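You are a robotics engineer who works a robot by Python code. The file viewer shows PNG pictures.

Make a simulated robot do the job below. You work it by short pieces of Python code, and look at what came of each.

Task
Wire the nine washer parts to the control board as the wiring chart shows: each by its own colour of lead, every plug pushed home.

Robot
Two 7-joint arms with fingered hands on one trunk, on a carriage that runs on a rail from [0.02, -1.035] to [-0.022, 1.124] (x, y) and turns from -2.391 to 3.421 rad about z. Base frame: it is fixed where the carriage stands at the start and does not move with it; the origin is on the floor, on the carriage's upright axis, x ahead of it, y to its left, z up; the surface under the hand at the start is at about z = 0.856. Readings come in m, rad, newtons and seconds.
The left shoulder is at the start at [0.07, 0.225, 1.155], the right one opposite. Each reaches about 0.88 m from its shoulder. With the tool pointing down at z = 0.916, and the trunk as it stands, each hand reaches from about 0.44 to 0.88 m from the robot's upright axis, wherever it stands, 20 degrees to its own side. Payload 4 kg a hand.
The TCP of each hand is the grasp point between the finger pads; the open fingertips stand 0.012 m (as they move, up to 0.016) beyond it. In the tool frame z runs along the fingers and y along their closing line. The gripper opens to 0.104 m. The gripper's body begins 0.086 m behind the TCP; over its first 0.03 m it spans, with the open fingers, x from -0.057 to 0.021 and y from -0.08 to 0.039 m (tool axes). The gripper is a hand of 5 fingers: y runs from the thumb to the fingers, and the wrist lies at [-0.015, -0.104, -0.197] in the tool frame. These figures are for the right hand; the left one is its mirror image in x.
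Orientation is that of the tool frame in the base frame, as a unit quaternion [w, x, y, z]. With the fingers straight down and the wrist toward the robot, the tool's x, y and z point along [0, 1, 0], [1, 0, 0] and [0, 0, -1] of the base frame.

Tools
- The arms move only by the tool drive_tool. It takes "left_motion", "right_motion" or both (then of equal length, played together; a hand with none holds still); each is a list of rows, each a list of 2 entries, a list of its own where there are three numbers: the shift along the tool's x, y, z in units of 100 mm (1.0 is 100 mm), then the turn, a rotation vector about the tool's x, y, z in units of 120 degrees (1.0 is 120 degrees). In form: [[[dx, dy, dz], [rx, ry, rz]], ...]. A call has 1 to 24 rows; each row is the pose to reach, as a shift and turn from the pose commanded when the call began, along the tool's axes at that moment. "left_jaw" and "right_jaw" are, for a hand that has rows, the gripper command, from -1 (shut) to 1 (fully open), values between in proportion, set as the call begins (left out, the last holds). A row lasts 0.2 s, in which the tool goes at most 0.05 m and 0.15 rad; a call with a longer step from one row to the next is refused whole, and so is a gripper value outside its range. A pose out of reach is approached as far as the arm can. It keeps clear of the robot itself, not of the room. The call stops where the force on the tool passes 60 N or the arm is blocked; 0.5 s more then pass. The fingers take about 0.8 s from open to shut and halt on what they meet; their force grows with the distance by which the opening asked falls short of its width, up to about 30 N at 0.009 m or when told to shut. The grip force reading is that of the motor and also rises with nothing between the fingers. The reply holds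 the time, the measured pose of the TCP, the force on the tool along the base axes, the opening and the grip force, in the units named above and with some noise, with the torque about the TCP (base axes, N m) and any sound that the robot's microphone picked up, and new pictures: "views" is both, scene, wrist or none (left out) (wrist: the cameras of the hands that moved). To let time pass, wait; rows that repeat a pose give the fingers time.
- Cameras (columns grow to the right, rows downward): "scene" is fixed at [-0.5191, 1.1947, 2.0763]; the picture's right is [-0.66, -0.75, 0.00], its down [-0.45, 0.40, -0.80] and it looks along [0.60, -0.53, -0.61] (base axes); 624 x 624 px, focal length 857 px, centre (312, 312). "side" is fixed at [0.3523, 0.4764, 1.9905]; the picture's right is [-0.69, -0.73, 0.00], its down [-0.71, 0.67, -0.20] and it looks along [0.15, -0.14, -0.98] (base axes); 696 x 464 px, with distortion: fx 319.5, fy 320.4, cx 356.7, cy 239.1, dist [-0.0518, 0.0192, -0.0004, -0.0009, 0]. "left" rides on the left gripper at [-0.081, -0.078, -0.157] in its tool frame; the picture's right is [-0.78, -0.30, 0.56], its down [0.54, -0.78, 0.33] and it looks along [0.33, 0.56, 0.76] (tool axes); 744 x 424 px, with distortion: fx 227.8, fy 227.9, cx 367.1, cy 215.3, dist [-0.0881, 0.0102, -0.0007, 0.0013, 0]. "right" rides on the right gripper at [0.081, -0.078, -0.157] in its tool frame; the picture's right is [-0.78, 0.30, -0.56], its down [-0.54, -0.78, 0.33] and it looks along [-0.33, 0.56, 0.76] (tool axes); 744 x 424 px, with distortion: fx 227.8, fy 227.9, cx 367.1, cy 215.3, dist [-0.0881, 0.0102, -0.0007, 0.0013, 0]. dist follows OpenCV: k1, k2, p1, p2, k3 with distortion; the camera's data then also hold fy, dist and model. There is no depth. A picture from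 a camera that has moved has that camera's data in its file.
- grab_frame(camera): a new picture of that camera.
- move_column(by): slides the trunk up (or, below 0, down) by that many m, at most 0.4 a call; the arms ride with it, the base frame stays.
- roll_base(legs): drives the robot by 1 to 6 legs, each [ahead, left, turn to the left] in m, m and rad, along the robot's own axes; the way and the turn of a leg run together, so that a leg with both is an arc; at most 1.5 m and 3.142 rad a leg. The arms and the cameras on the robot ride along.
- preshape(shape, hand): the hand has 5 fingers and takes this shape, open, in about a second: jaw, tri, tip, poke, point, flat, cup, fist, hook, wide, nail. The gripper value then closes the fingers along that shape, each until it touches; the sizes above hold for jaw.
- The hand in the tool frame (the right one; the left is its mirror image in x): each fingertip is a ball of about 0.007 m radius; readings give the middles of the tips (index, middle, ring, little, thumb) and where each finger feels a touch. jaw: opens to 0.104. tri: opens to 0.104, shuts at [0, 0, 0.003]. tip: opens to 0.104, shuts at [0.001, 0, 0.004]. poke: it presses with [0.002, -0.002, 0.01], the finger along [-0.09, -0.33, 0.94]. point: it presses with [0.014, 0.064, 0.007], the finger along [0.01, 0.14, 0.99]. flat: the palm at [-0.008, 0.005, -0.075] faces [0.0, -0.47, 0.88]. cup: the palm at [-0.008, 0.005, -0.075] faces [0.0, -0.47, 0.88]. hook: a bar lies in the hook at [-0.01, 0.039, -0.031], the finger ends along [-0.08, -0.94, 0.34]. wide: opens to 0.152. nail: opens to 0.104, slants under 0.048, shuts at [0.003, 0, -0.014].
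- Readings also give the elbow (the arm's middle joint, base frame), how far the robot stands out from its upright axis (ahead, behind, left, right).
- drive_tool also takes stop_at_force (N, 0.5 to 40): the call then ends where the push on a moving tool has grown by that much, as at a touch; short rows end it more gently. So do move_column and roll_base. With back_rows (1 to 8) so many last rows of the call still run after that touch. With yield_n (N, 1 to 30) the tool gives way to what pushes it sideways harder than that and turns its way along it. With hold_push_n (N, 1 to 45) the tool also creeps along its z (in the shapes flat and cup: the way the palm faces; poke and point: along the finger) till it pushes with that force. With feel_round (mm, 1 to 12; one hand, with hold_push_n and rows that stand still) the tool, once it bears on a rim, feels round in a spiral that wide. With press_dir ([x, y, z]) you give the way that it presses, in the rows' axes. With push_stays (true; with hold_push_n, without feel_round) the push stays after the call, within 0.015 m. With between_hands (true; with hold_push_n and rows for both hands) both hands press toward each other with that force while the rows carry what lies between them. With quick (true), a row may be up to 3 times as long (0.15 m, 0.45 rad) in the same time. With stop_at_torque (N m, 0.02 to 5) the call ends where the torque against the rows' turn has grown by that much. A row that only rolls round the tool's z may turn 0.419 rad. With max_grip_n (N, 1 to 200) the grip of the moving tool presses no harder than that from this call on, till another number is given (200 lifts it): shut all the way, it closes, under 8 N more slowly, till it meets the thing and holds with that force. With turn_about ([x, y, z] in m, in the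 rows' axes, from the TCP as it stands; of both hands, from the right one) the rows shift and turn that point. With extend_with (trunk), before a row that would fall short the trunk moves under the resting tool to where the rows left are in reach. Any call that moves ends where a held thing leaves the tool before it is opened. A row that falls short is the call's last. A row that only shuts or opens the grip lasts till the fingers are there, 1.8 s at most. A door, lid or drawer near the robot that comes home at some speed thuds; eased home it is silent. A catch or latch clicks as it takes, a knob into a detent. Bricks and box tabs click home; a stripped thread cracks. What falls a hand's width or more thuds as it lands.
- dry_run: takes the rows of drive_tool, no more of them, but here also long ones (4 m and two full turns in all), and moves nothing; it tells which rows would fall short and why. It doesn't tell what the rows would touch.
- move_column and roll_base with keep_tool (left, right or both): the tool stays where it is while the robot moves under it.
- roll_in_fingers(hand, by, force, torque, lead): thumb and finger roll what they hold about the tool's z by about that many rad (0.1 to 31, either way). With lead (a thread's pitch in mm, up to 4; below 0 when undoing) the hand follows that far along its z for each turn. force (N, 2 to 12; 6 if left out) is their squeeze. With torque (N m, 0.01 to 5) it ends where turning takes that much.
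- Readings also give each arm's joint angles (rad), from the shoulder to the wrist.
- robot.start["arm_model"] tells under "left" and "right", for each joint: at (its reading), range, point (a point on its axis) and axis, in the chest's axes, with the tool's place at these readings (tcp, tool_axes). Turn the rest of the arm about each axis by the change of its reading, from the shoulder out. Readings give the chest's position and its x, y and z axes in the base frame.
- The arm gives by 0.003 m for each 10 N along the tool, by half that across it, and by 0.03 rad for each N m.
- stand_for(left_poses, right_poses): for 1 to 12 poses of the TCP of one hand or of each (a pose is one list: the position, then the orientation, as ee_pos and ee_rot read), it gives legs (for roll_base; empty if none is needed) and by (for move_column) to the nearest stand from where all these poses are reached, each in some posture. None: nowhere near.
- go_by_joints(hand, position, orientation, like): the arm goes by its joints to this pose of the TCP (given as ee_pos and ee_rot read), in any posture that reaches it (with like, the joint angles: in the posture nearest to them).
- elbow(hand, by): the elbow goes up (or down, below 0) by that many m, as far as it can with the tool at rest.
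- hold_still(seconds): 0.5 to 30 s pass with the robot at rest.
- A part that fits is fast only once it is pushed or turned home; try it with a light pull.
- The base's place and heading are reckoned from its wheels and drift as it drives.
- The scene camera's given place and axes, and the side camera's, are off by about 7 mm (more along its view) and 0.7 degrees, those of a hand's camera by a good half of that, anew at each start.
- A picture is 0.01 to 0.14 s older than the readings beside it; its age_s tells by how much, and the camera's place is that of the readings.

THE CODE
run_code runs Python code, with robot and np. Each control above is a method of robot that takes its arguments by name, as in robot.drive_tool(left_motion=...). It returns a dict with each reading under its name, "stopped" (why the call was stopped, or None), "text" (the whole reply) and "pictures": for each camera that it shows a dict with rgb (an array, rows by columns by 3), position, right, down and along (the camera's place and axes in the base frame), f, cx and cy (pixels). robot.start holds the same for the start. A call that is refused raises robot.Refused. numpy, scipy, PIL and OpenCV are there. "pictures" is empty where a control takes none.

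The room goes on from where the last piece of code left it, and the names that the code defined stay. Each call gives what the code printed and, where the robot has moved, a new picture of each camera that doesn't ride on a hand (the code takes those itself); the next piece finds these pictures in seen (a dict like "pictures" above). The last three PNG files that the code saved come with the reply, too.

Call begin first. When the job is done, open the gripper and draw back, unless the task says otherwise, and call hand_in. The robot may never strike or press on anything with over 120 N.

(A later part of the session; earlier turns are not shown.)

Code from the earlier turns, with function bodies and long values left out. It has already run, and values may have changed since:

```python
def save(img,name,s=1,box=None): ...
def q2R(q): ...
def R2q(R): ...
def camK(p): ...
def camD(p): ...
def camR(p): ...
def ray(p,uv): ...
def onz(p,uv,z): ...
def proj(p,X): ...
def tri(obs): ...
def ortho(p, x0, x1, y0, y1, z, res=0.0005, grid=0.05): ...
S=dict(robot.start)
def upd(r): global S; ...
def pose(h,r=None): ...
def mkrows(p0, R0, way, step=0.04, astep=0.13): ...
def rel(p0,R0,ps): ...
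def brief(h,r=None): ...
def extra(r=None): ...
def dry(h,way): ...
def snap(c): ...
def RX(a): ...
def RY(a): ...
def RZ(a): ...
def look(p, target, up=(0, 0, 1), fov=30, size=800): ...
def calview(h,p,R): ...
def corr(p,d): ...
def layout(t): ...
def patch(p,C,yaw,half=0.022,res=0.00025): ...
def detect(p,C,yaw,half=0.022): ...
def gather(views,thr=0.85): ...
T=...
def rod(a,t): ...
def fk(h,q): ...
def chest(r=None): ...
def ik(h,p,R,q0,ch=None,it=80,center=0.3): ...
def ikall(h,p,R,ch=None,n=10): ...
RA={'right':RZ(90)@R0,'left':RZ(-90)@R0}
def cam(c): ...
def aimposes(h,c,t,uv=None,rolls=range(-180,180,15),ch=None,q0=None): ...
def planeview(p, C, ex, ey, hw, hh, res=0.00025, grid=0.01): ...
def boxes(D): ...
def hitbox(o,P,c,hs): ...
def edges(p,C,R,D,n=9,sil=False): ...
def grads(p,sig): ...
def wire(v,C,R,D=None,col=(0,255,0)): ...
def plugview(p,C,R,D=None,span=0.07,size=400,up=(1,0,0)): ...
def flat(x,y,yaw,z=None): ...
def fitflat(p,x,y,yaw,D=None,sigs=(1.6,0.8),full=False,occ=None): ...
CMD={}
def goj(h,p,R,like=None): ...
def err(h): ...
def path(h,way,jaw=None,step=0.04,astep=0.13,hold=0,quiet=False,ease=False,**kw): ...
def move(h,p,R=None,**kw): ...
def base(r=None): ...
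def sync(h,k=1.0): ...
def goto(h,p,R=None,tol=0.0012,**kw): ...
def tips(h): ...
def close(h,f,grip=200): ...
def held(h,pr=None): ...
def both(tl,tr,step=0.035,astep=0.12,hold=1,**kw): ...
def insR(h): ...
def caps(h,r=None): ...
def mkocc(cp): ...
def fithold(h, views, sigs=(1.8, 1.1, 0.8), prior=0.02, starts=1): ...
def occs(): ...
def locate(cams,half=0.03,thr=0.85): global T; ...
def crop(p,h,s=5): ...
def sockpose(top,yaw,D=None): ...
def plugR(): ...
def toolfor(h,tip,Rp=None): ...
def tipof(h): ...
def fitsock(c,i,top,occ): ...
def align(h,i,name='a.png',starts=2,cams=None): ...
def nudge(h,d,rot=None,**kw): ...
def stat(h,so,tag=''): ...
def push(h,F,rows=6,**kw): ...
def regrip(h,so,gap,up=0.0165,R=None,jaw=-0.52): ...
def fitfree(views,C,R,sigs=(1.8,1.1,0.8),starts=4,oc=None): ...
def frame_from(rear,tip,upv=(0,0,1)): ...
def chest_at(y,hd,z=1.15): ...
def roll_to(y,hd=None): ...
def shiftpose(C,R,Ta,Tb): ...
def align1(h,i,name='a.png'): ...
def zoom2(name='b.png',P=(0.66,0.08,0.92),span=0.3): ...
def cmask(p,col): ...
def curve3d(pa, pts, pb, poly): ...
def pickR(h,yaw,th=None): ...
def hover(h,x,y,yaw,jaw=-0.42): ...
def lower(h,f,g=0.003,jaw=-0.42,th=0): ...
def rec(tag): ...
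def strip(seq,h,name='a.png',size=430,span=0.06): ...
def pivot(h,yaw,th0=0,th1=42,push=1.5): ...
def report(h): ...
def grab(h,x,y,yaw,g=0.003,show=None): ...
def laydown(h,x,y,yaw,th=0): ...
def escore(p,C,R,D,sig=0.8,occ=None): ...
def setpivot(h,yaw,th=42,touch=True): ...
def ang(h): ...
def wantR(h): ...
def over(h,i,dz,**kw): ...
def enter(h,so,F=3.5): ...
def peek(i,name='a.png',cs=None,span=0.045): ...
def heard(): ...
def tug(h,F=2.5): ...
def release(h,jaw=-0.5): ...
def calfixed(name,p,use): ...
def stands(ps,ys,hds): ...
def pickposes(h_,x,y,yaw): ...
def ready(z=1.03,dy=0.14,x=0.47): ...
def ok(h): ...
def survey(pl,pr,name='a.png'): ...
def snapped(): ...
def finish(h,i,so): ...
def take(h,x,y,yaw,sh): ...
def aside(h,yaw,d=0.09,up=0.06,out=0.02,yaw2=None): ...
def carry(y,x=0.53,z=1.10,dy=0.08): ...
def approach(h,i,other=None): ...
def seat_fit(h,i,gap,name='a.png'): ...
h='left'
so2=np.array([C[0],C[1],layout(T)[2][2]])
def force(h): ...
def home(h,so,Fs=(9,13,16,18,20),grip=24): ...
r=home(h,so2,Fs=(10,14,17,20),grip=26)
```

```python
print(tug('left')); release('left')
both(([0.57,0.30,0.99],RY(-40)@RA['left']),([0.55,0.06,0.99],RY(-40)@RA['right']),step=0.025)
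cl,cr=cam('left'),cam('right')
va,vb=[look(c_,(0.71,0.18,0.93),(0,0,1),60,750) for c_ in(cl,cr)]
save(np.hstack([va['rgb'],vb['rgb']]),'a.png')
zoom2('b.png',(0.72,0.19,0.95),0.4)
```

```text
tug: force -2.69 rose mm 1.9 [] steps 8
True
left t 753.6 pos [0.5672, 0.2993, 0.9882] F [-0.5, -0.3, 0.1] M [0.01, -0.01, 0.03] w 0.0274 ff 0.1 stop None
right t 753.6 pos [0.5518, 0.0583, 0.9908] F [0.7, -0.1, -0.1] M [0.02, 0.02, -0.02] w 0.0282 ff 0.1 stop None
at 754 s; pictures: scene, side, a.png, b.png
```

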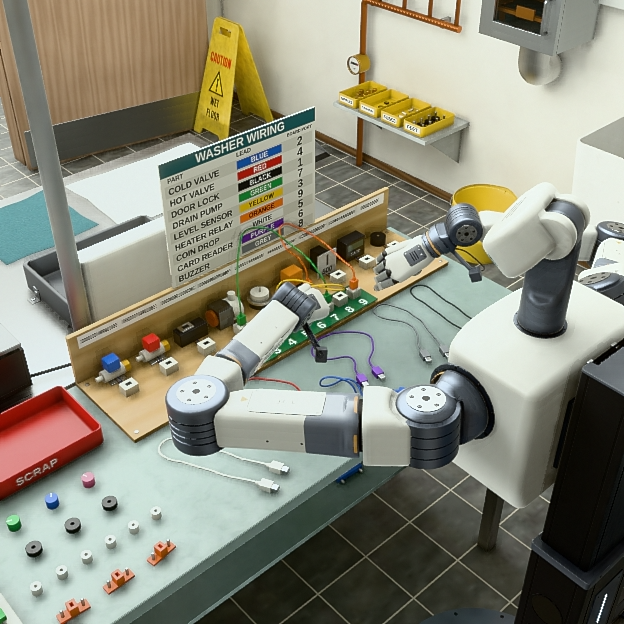

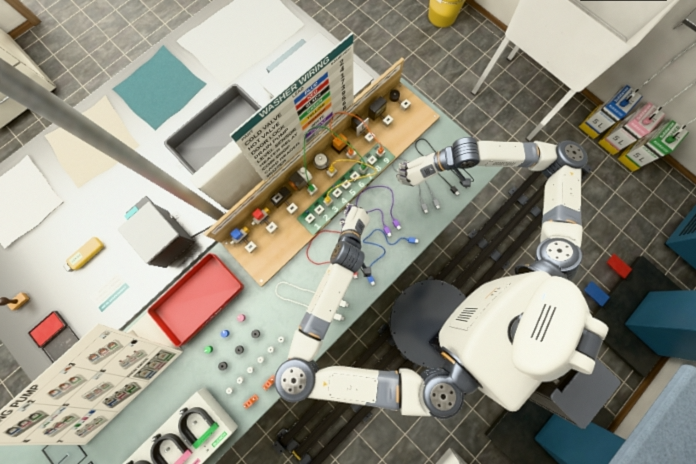

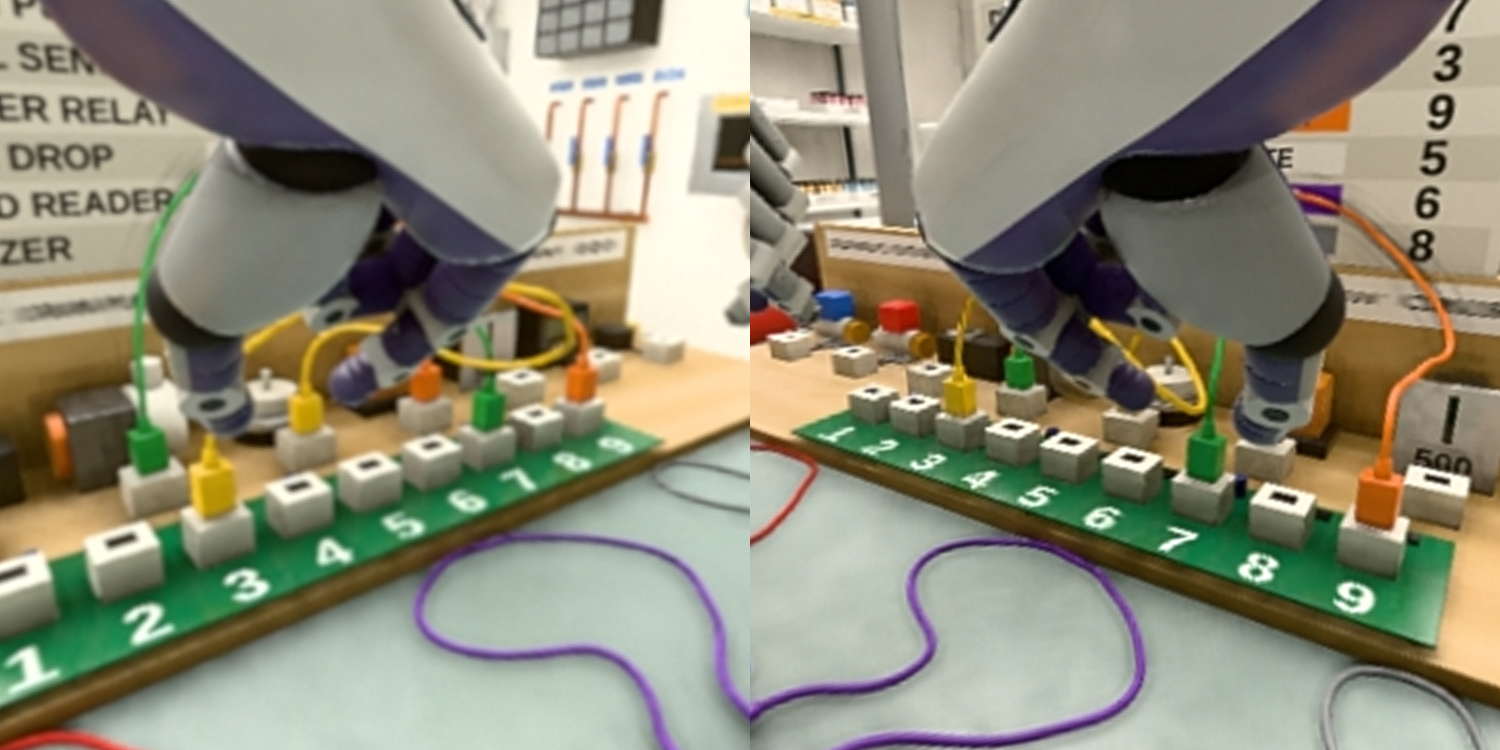

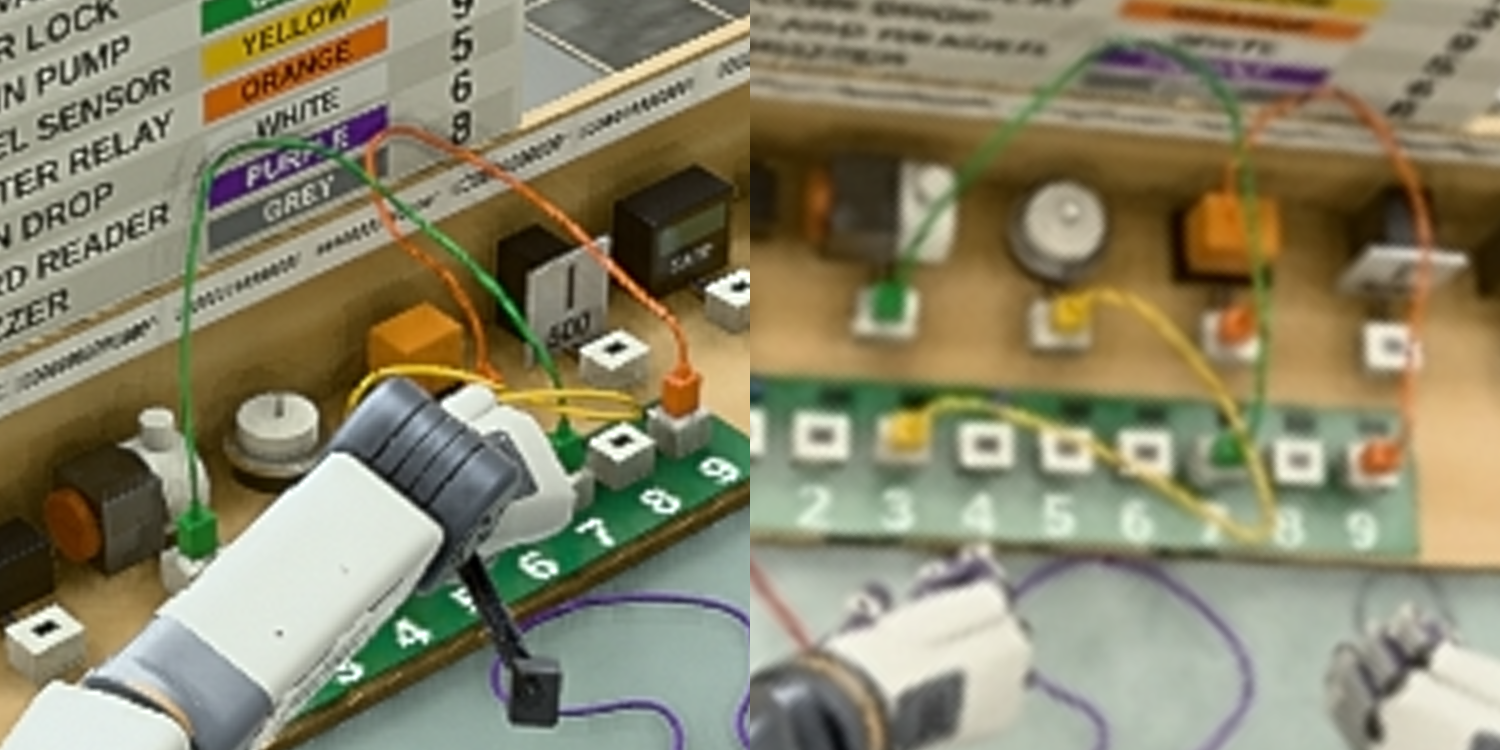

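```python
both(([0.56,0.36,1.06],RY(-52)@RA['left']),([0.56,0.02,1.06],RY(-52)@RA['right']),step=0.025)
cl,cr=cam('left'),cam('right')
va,vb=[look(c_,(0.69,0.19,0.94),(0,0,1),45,750) for c_ in(cl,cr)]
save(np.hstack([va['rgb'],vb['rgb']]),'a.png')
```

```text
left t 755.1 pos [0.5629, 0.3616, 1.058] F [-0.6, 0.5, 0.2] M [0.03, -0.01, -0.03] w 0.0274 ff 0.1 stop None
right t 755.1 pos [0.5607, 0.0222, 1.0603] F [-0.8, 0.2, 0.1] M [0.01, 0.01, -0.01] w 0.0282 ff 0.0 stop None
at 755 s; pictures: scene, side, a.png
```

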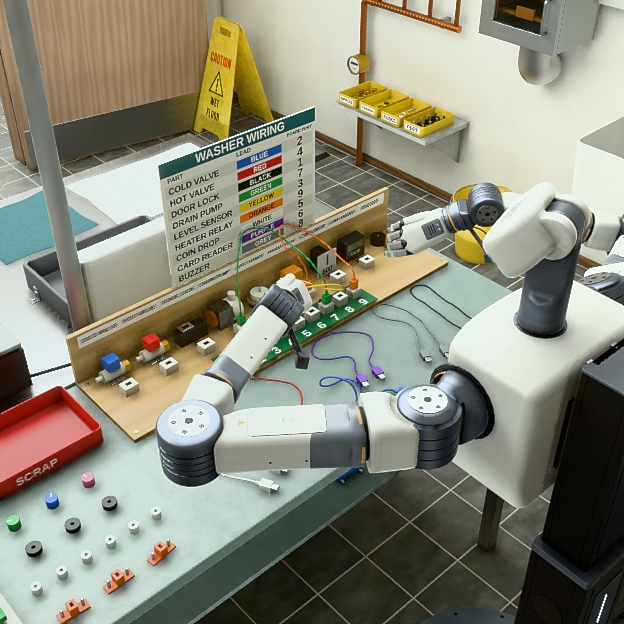

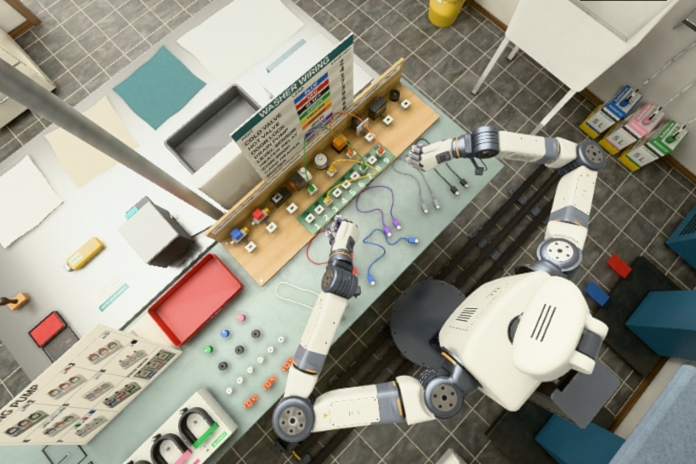

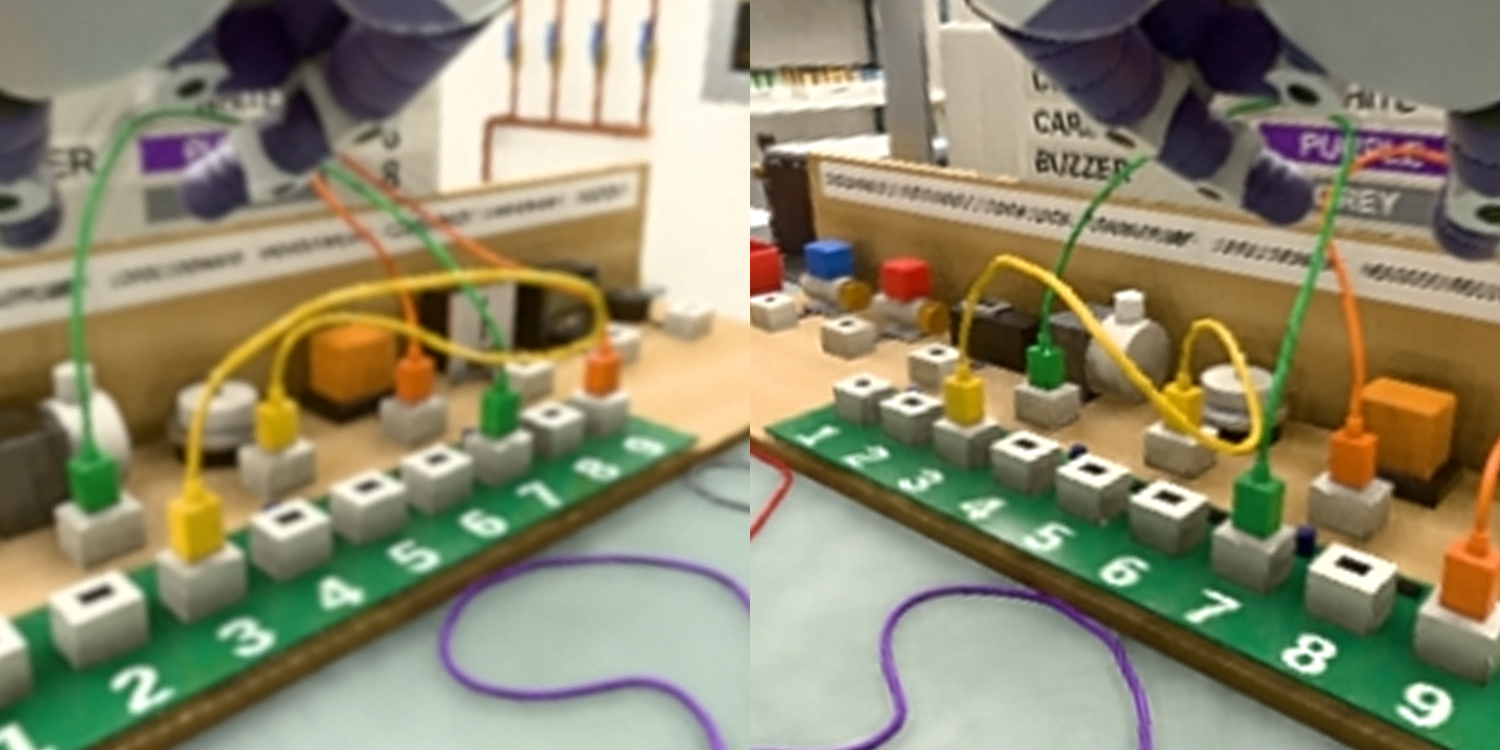

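```python
polyb=np.array([(963,360),(970,300),(1000,260),(1040,272),(1090,325),(1140,385),(1190,428),(1235,450),(1255,440),(1252,400),(1235,350),(1210,324),(1192,335),(1184,380)])-[750,0]
pa=[(200,400),(250,345),(330,298),(420,277),(500,273),(570,280),(600,310)]
Y1=curve3d(va,pa,vb,polyb[:9])
Y2=curve3d(va,[(590,340),(520,358),(450,350),(380,322),(320,320),(282,355)],vb,polyb[7:])
```

```text
(200, 400) [219. 309.] [0.6813 0.2861 0.9551] 0.3
(250, 345) [316. 300.] [0.71   0.2446 0.9613] 0.2
(330, 298) [263. 264.] [0.6644 0.2346 0.9907] 0.0
(420, 277) [261. 263.] [0.6393 0.2095 1.0001] 0.0
(500, 273) [306. 289.] [0.6292 0.1746 0.9979] 0.3
(570, 280) [223. 296.] [0.5911 0.1783 1.0032] 0.4
(600, 310) [390. 385.] [0.6161 0.1232 0.9755] 0.3
(590, 340) [488. 448.] [0.6395 0.0966 0.9502] 0.1
(520, 358) [497. 444.] [0.6701 0.1114 0.936 ] 0.0
(450, 350) [503. 408.] [0.7028 0.1287 0.9356] 0.2
(380, 322) [485. 350.] [0.7282 0.1548 0.9497] 0.1
(320, 320) [458. 325.] [0.7445 0.1811 0.9522] 0.0
(282, 355) [488. 358.] [0.7773 0.1833 0.9249] 0.0
at 755 s; pictures: none, as the robot has not moved
```

```python
h='left'; Rd=RY(-60)@RA[h]
both(([0.58,0.17,0.95],Rd),([0.53,-0.03,1.06],RY(-52)@RA['right']),step=0.025,left_jaw=-0.85,max_grip_n=3)
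path(h,[([0.635,0.165,0.942],Rd),([0.66,0.165,0.948],Rd),([0.675,0.17,0.985],Rd),([0.70,0.18,1.012],Rd)],step=0.01,stop_at_force=5)
cr=cam('right'); cl=cam('left')
save(np.hstack([look(c_,(0.72,0.19,0.98),(0,0,1),f_,750)['rgb'] for c_,f_ in((cl,75),(cr,45))]),'a.png')
zoom2('b.png',(0.72,0.19,0.97),0.4)
```

```text
left t 757.8 pos [0.5771, 0.1688, 0.95] F [-0.7, -0.7, 0.0] M [0.02, 0.02, 0.01] w 0.0083 ff 0.0 stop None
right t 757.8 pos [0.5316, -0.0306, 1.0597] F [0.0, -0.8, -0.3] M [0.04, 0.01, -0.03] w 0.0282 ff 0.1 stop None
left t 764.7 pos [0.7, 0.1799, 1.0131] F [0.0, 1.1, 0.3] M [0.02, 0.0, 0.0] w 0.0083 ff 0.0 stop None
at 765 s; pictures: scene, side, a.png, b.png
```

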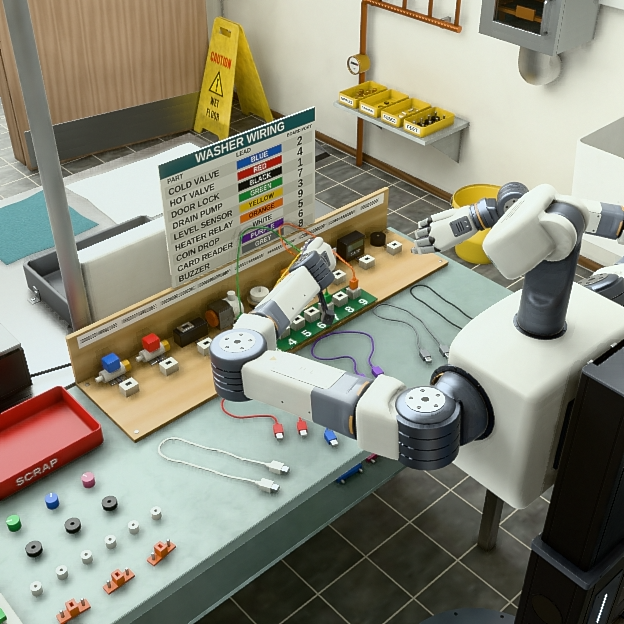

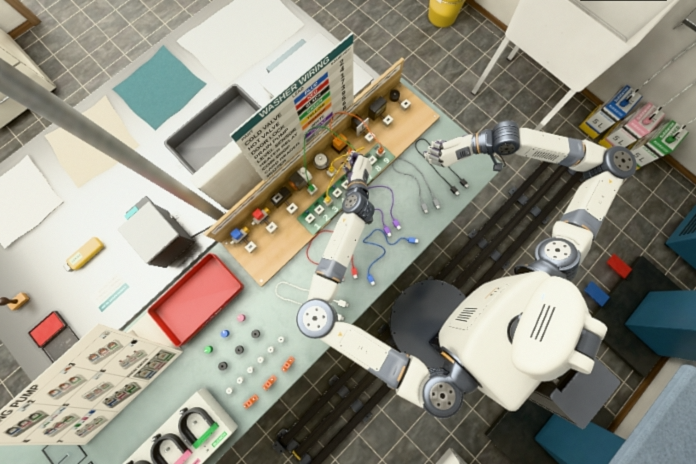

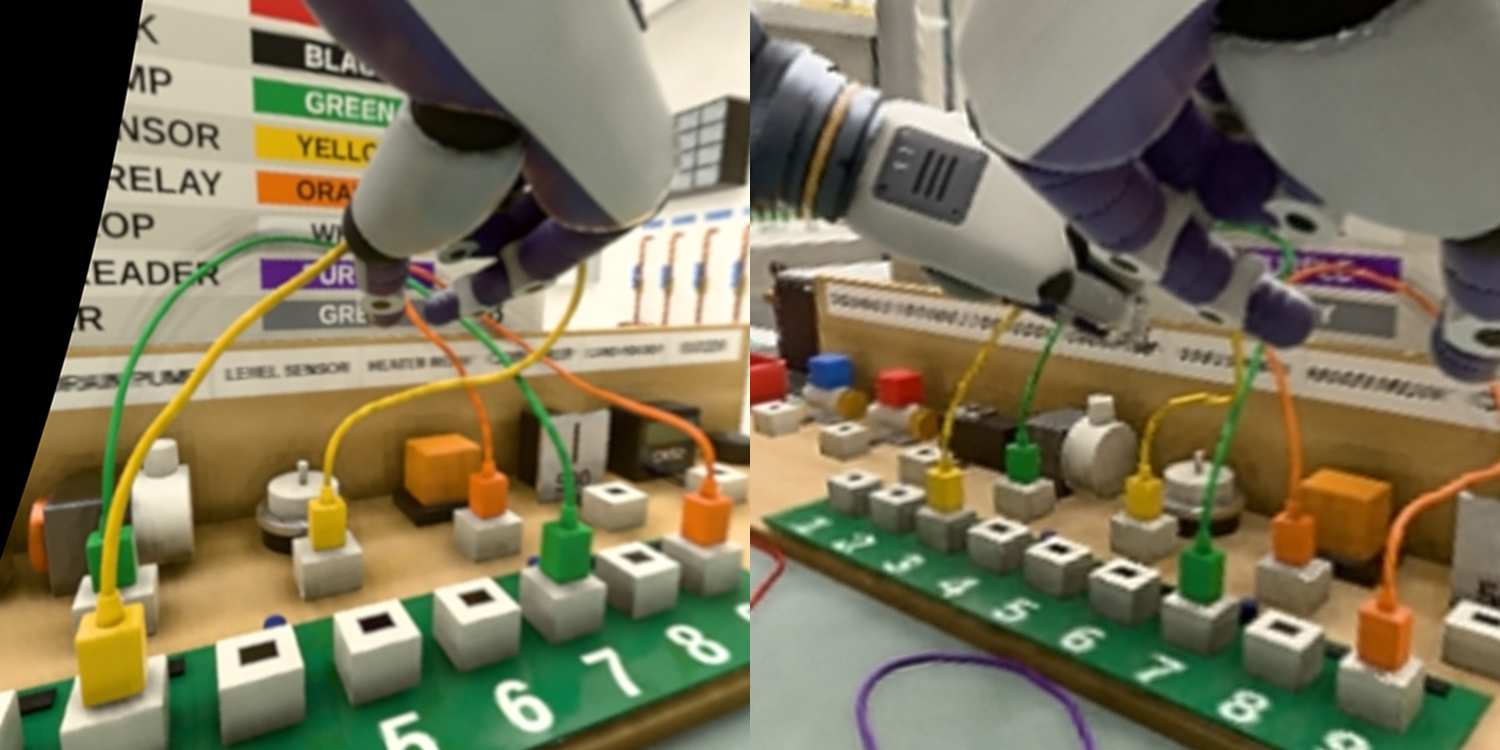

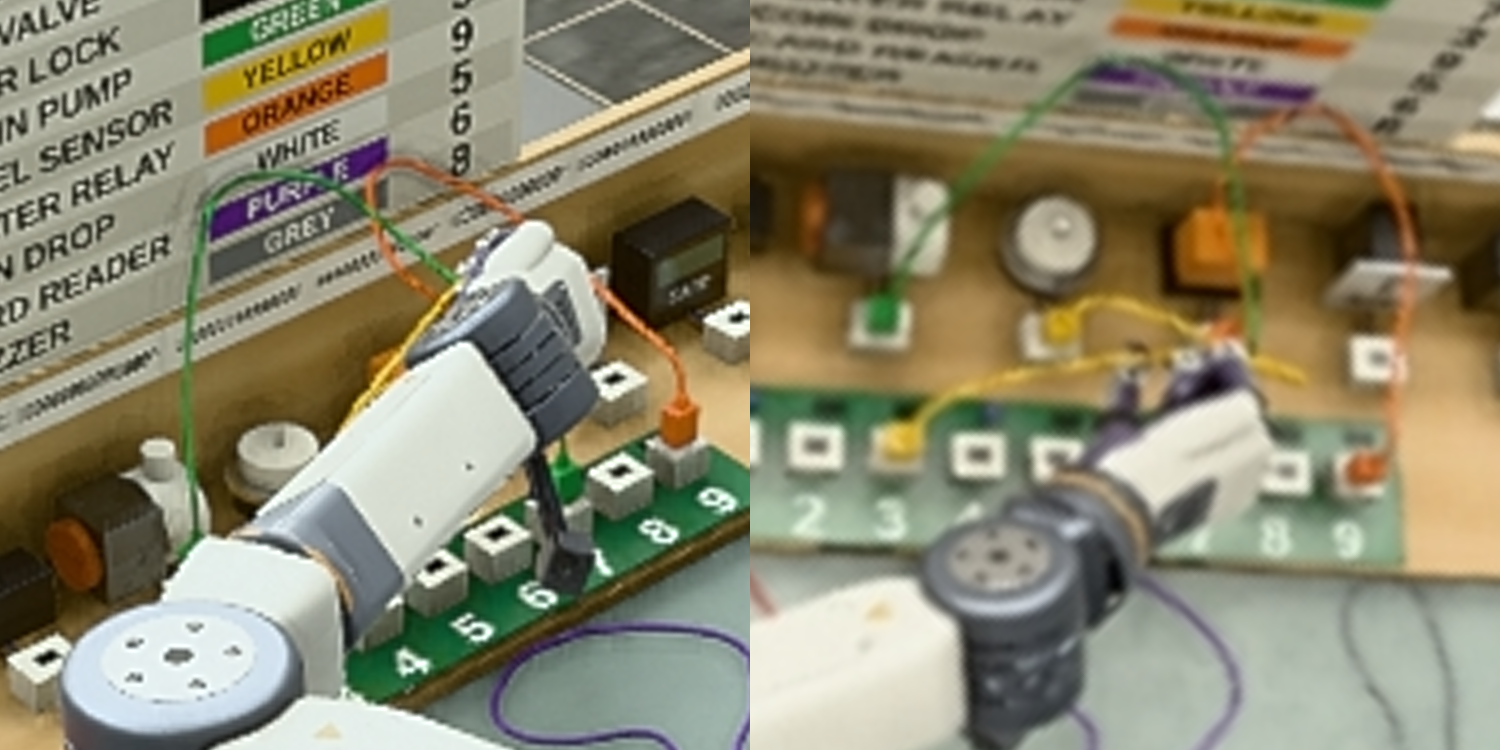

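```python
path(h,[([0.715,0.19,1.04],Rd),([0.745,0.205,1.05],Rd),([0.785,0.205,1.03],Rd),([0.815,0.20,1.005],Rd)],step=0.01,stop_at_force=4)
cr=cam('right'); cl=cam('left')
save(np.hstack([look(c_,(0.78,0.19,0.98),(0,0,1),f_,750)['rgb'] for c_,f_ in((cl,85),(cr,45))]),'a.png')
zoom2('b.png',(0.76,0.19,0.97),0.4)
```

```text
left t 771.2 pos [0.8147, 0.2, 1.0054] F [0.1, -0.7, -0.4] M [0.01, -0.01, 0.0] w 0.0083 ff 0.1 stop None
at 771 s; pictures: scene, side, a.png, b.png
```

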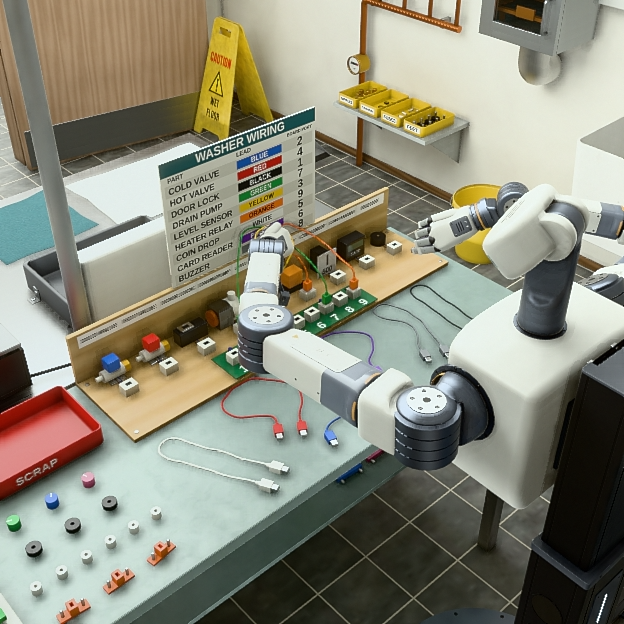

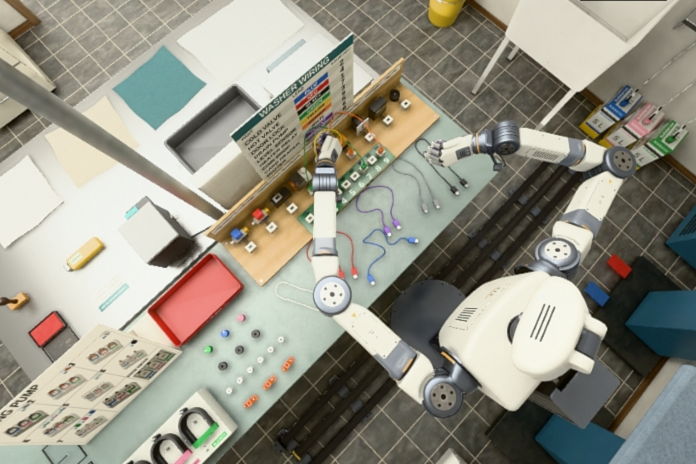

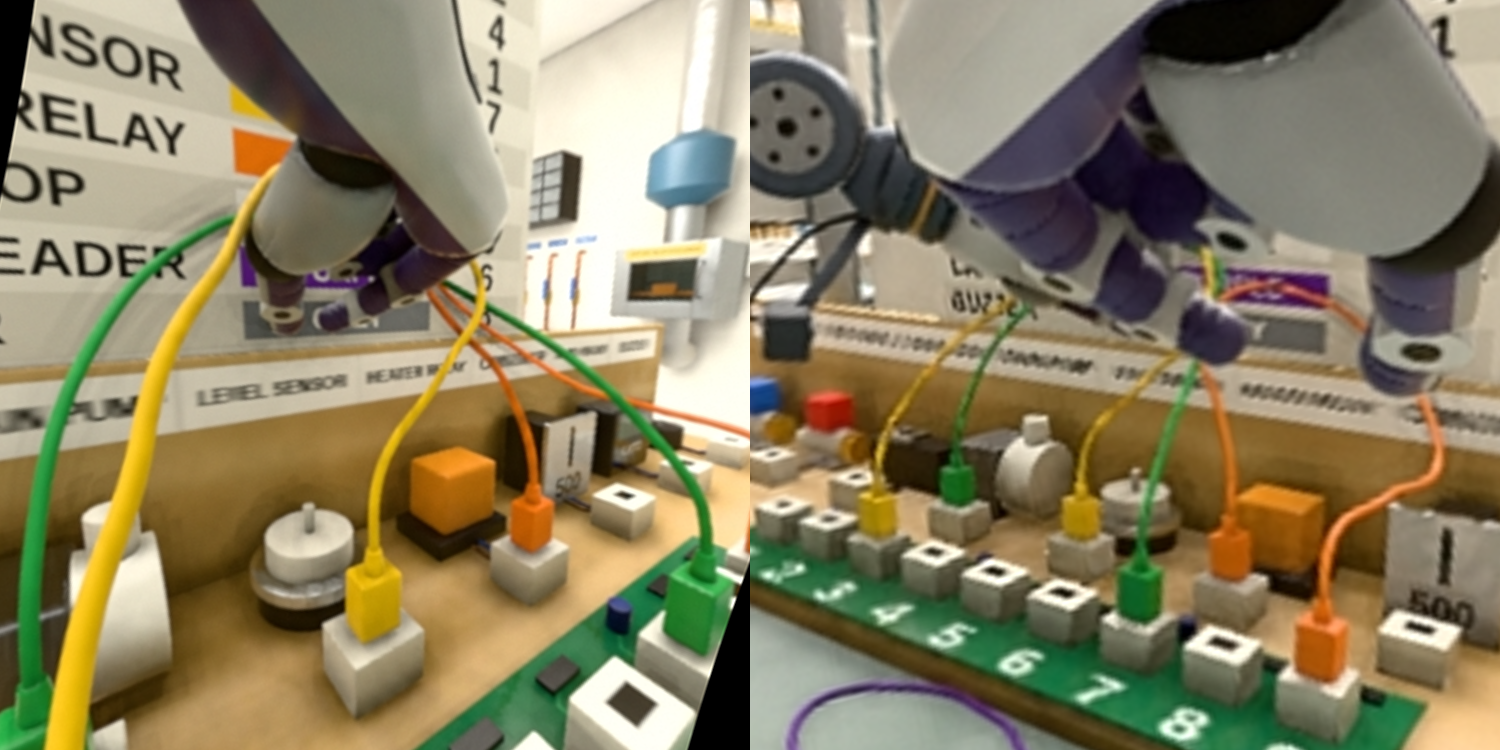

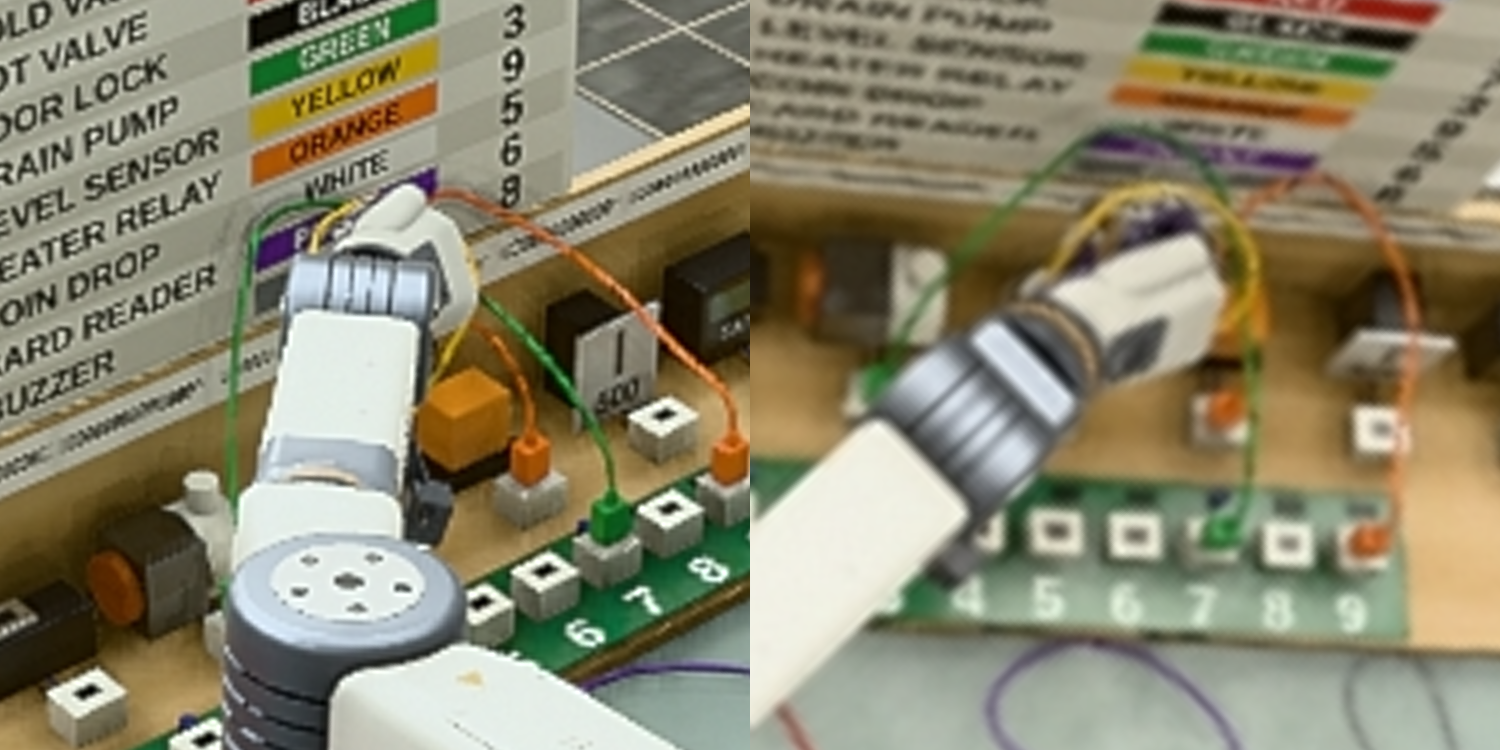

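```python
path(h,[([0.83,0.205,1.01],Rd)],step=0.005,stop_at_force=3,hold=3)
path(h,[([0.79,0.20,0.995],Rd),([0.72,0.195,0.985],Rd),([0.60,0.20,1.0],Rd)],step=0.012,stop_at_force=4)
move(h,[0.55,0.33,1.06],RY(-52)@RA[h],quiet=True)
cr=cam('right'); cl=cam('left')
save(np.hstack([look(c_,(0.75,0.19,0.96),(0,0,1),f_,750)['rgb'] for c_,f_ in((cl,45),(cr,45))]),'a.png')
zoom2('b.png',(0.76,0.19,0.97),0.4)
```

```text
left t 772.8 pos [0.8298, 0.2049, 1.0111] F [0.29, -0.36, 0.04] M [-0.02, 0.0, 0.01] w 0.0083 ff 0.1 stop None
left t 782.8 pos [0.5989, 0.2016, 1.0011] F [-0.2, -0.4, 0.1] M [-0.03, 0.01, 0.01] w 0.0083 ff 0.0 stop None
at 784 s; pictures: scene, side, a.png, b.png
```

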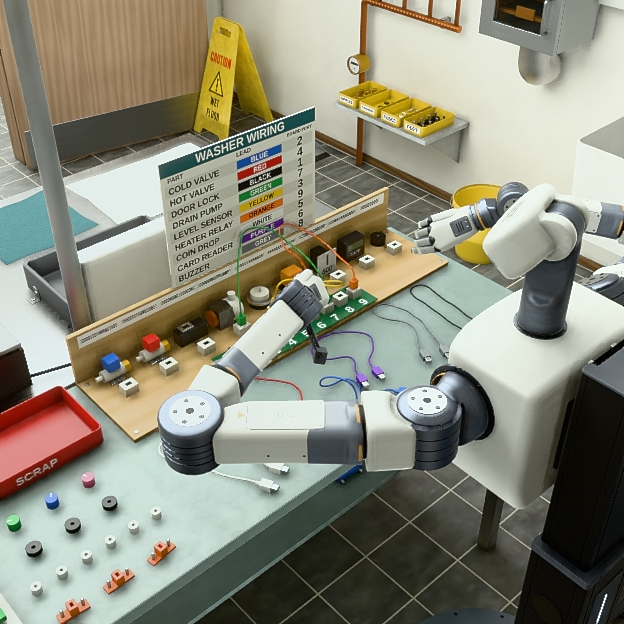

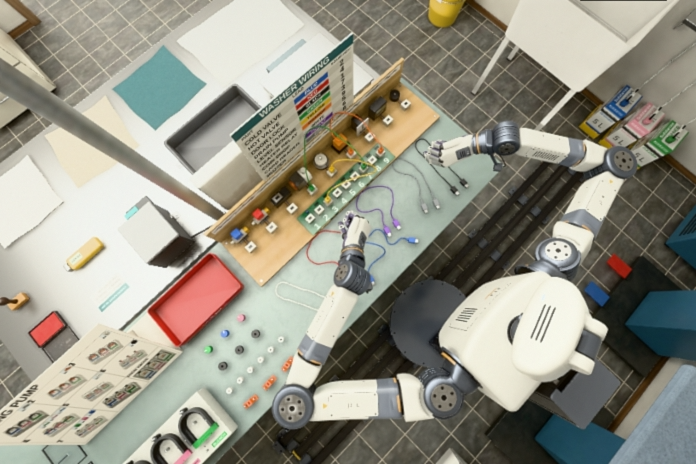

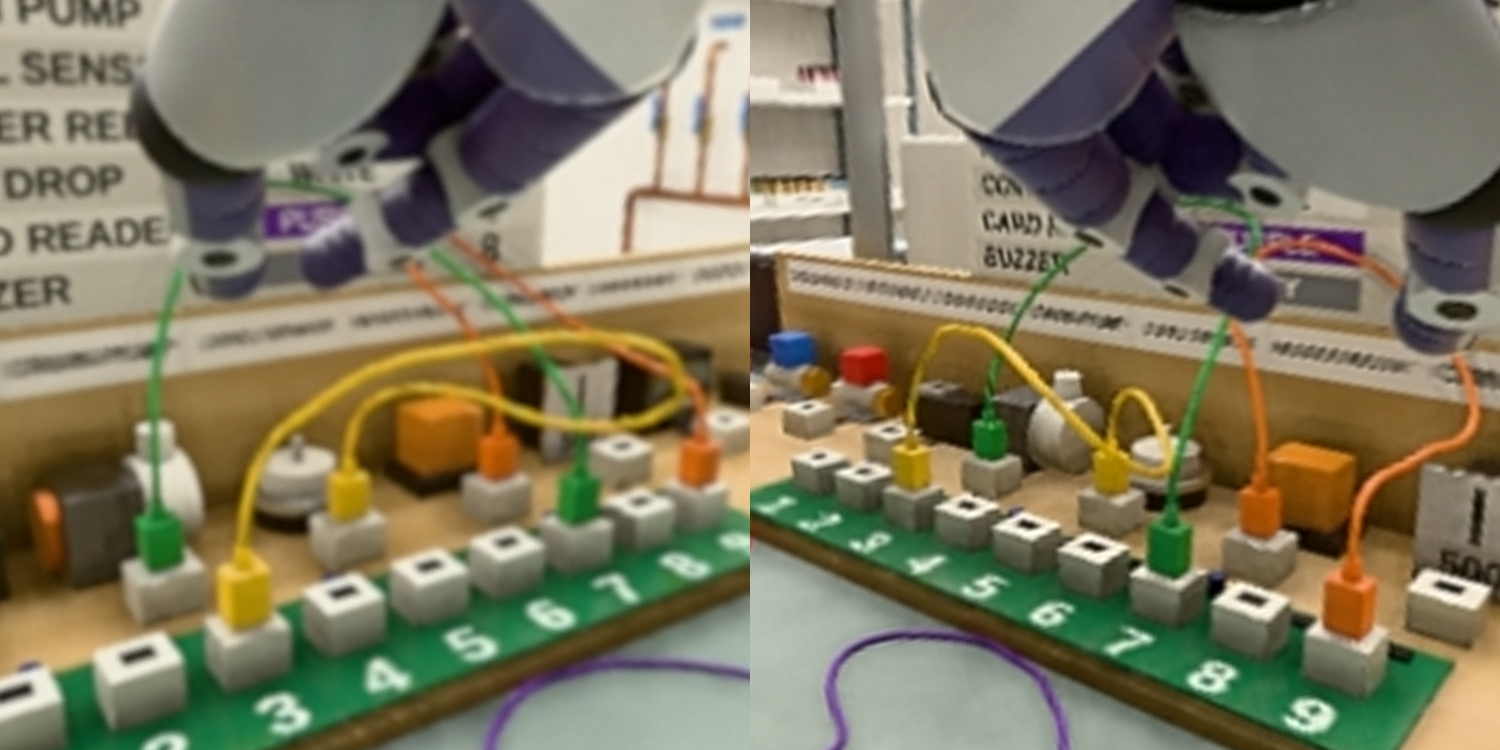

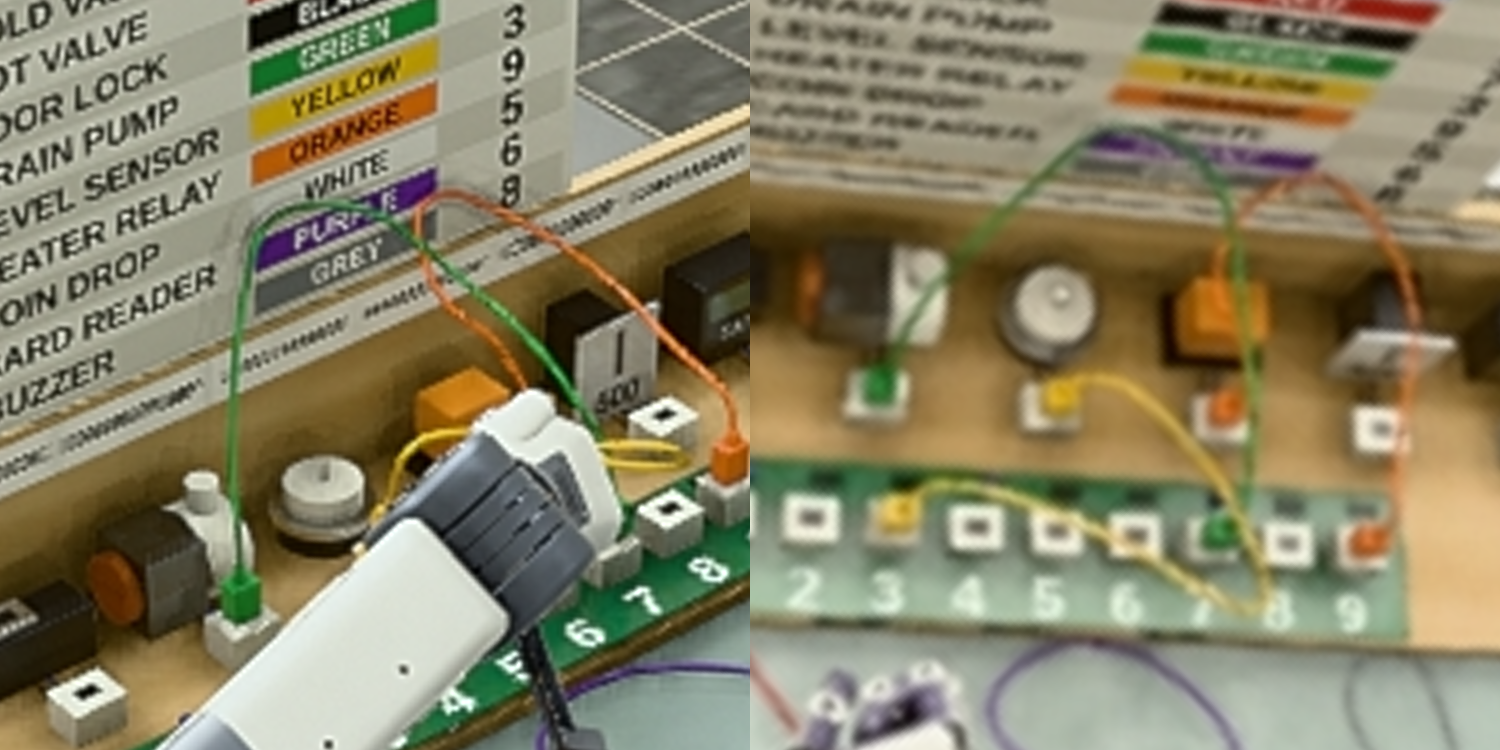

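```python
print(stands(pickposes('left',0.397,-0.081,-3)+pickposes('right',0.392,-0.129,-3),np.arange(-0.3,0.11,0.05),[-10,0,10]))
ready(z=1.05); roll_to(-0.11,0); ready(z=1.0,dy=0.1,x=0.45)
cl,cr=cam('left'),cam('right')
save(np.hstack([ortho(c_,0.33,0.69,-0.26,0.14,0.855,res=0.0006) for c_ in(cl,cr)]),'a.png')
```

```text
[(0.44, -0.0, -10), (0.4, -0.15, 0), (0.39, 0.05, -10), (0.39, -0.25, 0), (0.38, -0.1, 0)]
left t 786.7 pos [0.4675, 0.3889, 1.0499] F [-0.2, -0.5, -0.4] M [-0.03, -0.01, 0.02] w 0.0283 ff 0.1 stop None
right t 786.7 pos [0.4673, 0.1123, 1.0495] F [0.5, 0.6, 0.8] M [0.01, 0.0, -0.03] w 0.0314 ff 0.0 stop None
base [ 0.0007 -0.1109  0.005 ] None
left t 791.2 pos [0.4506, -0.0062, 0.9973] F [0.1, 0.3, -0.2] M [0.01, 0.0, 0.04] w 0.0283 ff 0.1 stop None
right t 791.2 pos [0.4521, -0.2097, 1.0028] F [-0.4, -0.6, -0.1] M [0.0, 0.0, 0.03] w 0.0314 ff 0.1 stop None
at 791 s; pictures: scene, side, a.png
```

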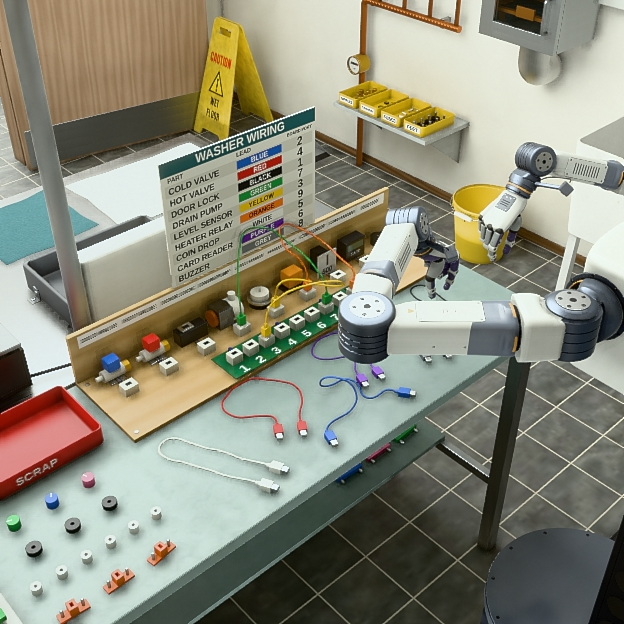

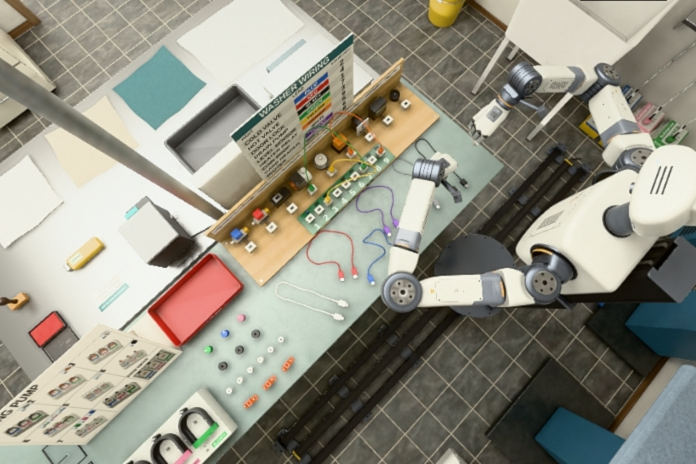

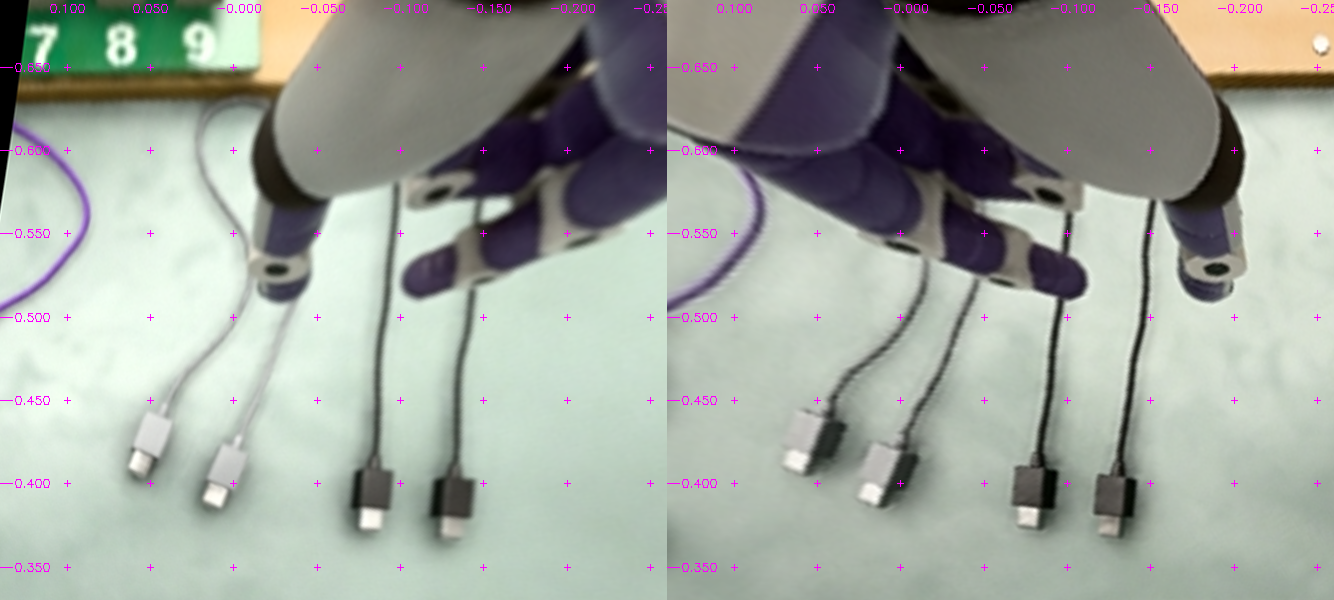

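```python
sh=[]; sh2=[]; f2=None
f=take('right',0.393,-0.130,-4,sh)
if f is not None and aside('right',f[2],d=0.085,out=0.03,yaw2=5):
    f2=take('left',0.397,-0.082,-4,sh2)
save(np.vstack([np.hstack(sh),np.hstack(sh2)]) if len(sh2)==len(sh) else np.hstack(sh+sh2),'a.png'); ok('right')
```

```text
fit [ 0.3934 -0.1306 -6.2056  2.0907]
lowered: xy err [-1.   1.5] z 0.8617 [[0.0029, 0.0237, 0.0117], None, None, None, None]
closed 0.014 5.9 [[0.0024, 0.0112, 0.0073], None, None, None, [0.0002, -0.0088, 0.0026]]
right held 0.014 5.9 [[0.0024, 0.0112, 0.0073], None, None, None, [0.0002, -0.0088, 0.0026]]
pivoted, z 0.8619 [[0.0009, 0.0083, 0.0044], None, None, None, [0.0005, -0.0104, 0.002]]
right moved mm [0.3 1.6 1.1] deg [-2.2 -5.4 -0.5] score 3.23
right angle to tool z 60.5 contacts in plug frame [[-3.7, -9.8, 1.5], [-5.1, 8.8, 0.8]] ff 10.2
right held 0.0125 10.2 [[0.0016, 0.0071, 0.0024], None, None, None, [-0.0001, -0.0115, 0.0031]]
right held 0.0121 10.3 [[0.0008, 0.0073, 0.0046], None, None, None, [-0.0004, -0.0101, 0.0027]]
fit [ 0.3961 -0.0822 -6.4945  1.9476]
lowered: xy err [-1.4 -0. ] z 0.8613 None
closed 0.0118 6.2 [[-0.0009, 0.0094, 0.0044], None, None, None, [-0.0008, -0.0083, 0.0037]]
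left held 0.0118 6.2 [[-0.0009, 0.0094, 0.0044], None, None, None, [-0.0008, -0.0083, 0.0037]]
pivoted, z 0.8616 [[-0.0011, 0.0108, 0.0028], None, None, None, [-0.0018, -0.0073, 0.0028]]
left moved mm [-1.4 -0.7 -2.5] deg [-1.4  2.9 -0.5] score 3.46
left angle to tool z 51.9 contacts in plug frame [[-3.3, 11.0, 2.0], [-2.7, -6.6, 3.2]] ff 9.7
left held 0.0101 9.7 [[0.0002, 0.0121, 0.0041], None, None, None, [-0.0012, -0.0055, 0.0032]]
right held 0.0115 10.1 [[0.0009, 0.0074, 0.0045], None, None, None, [0.0006, -0.0101, 0.0025]]
at 823 s; pictures: scene, side, a.png
```

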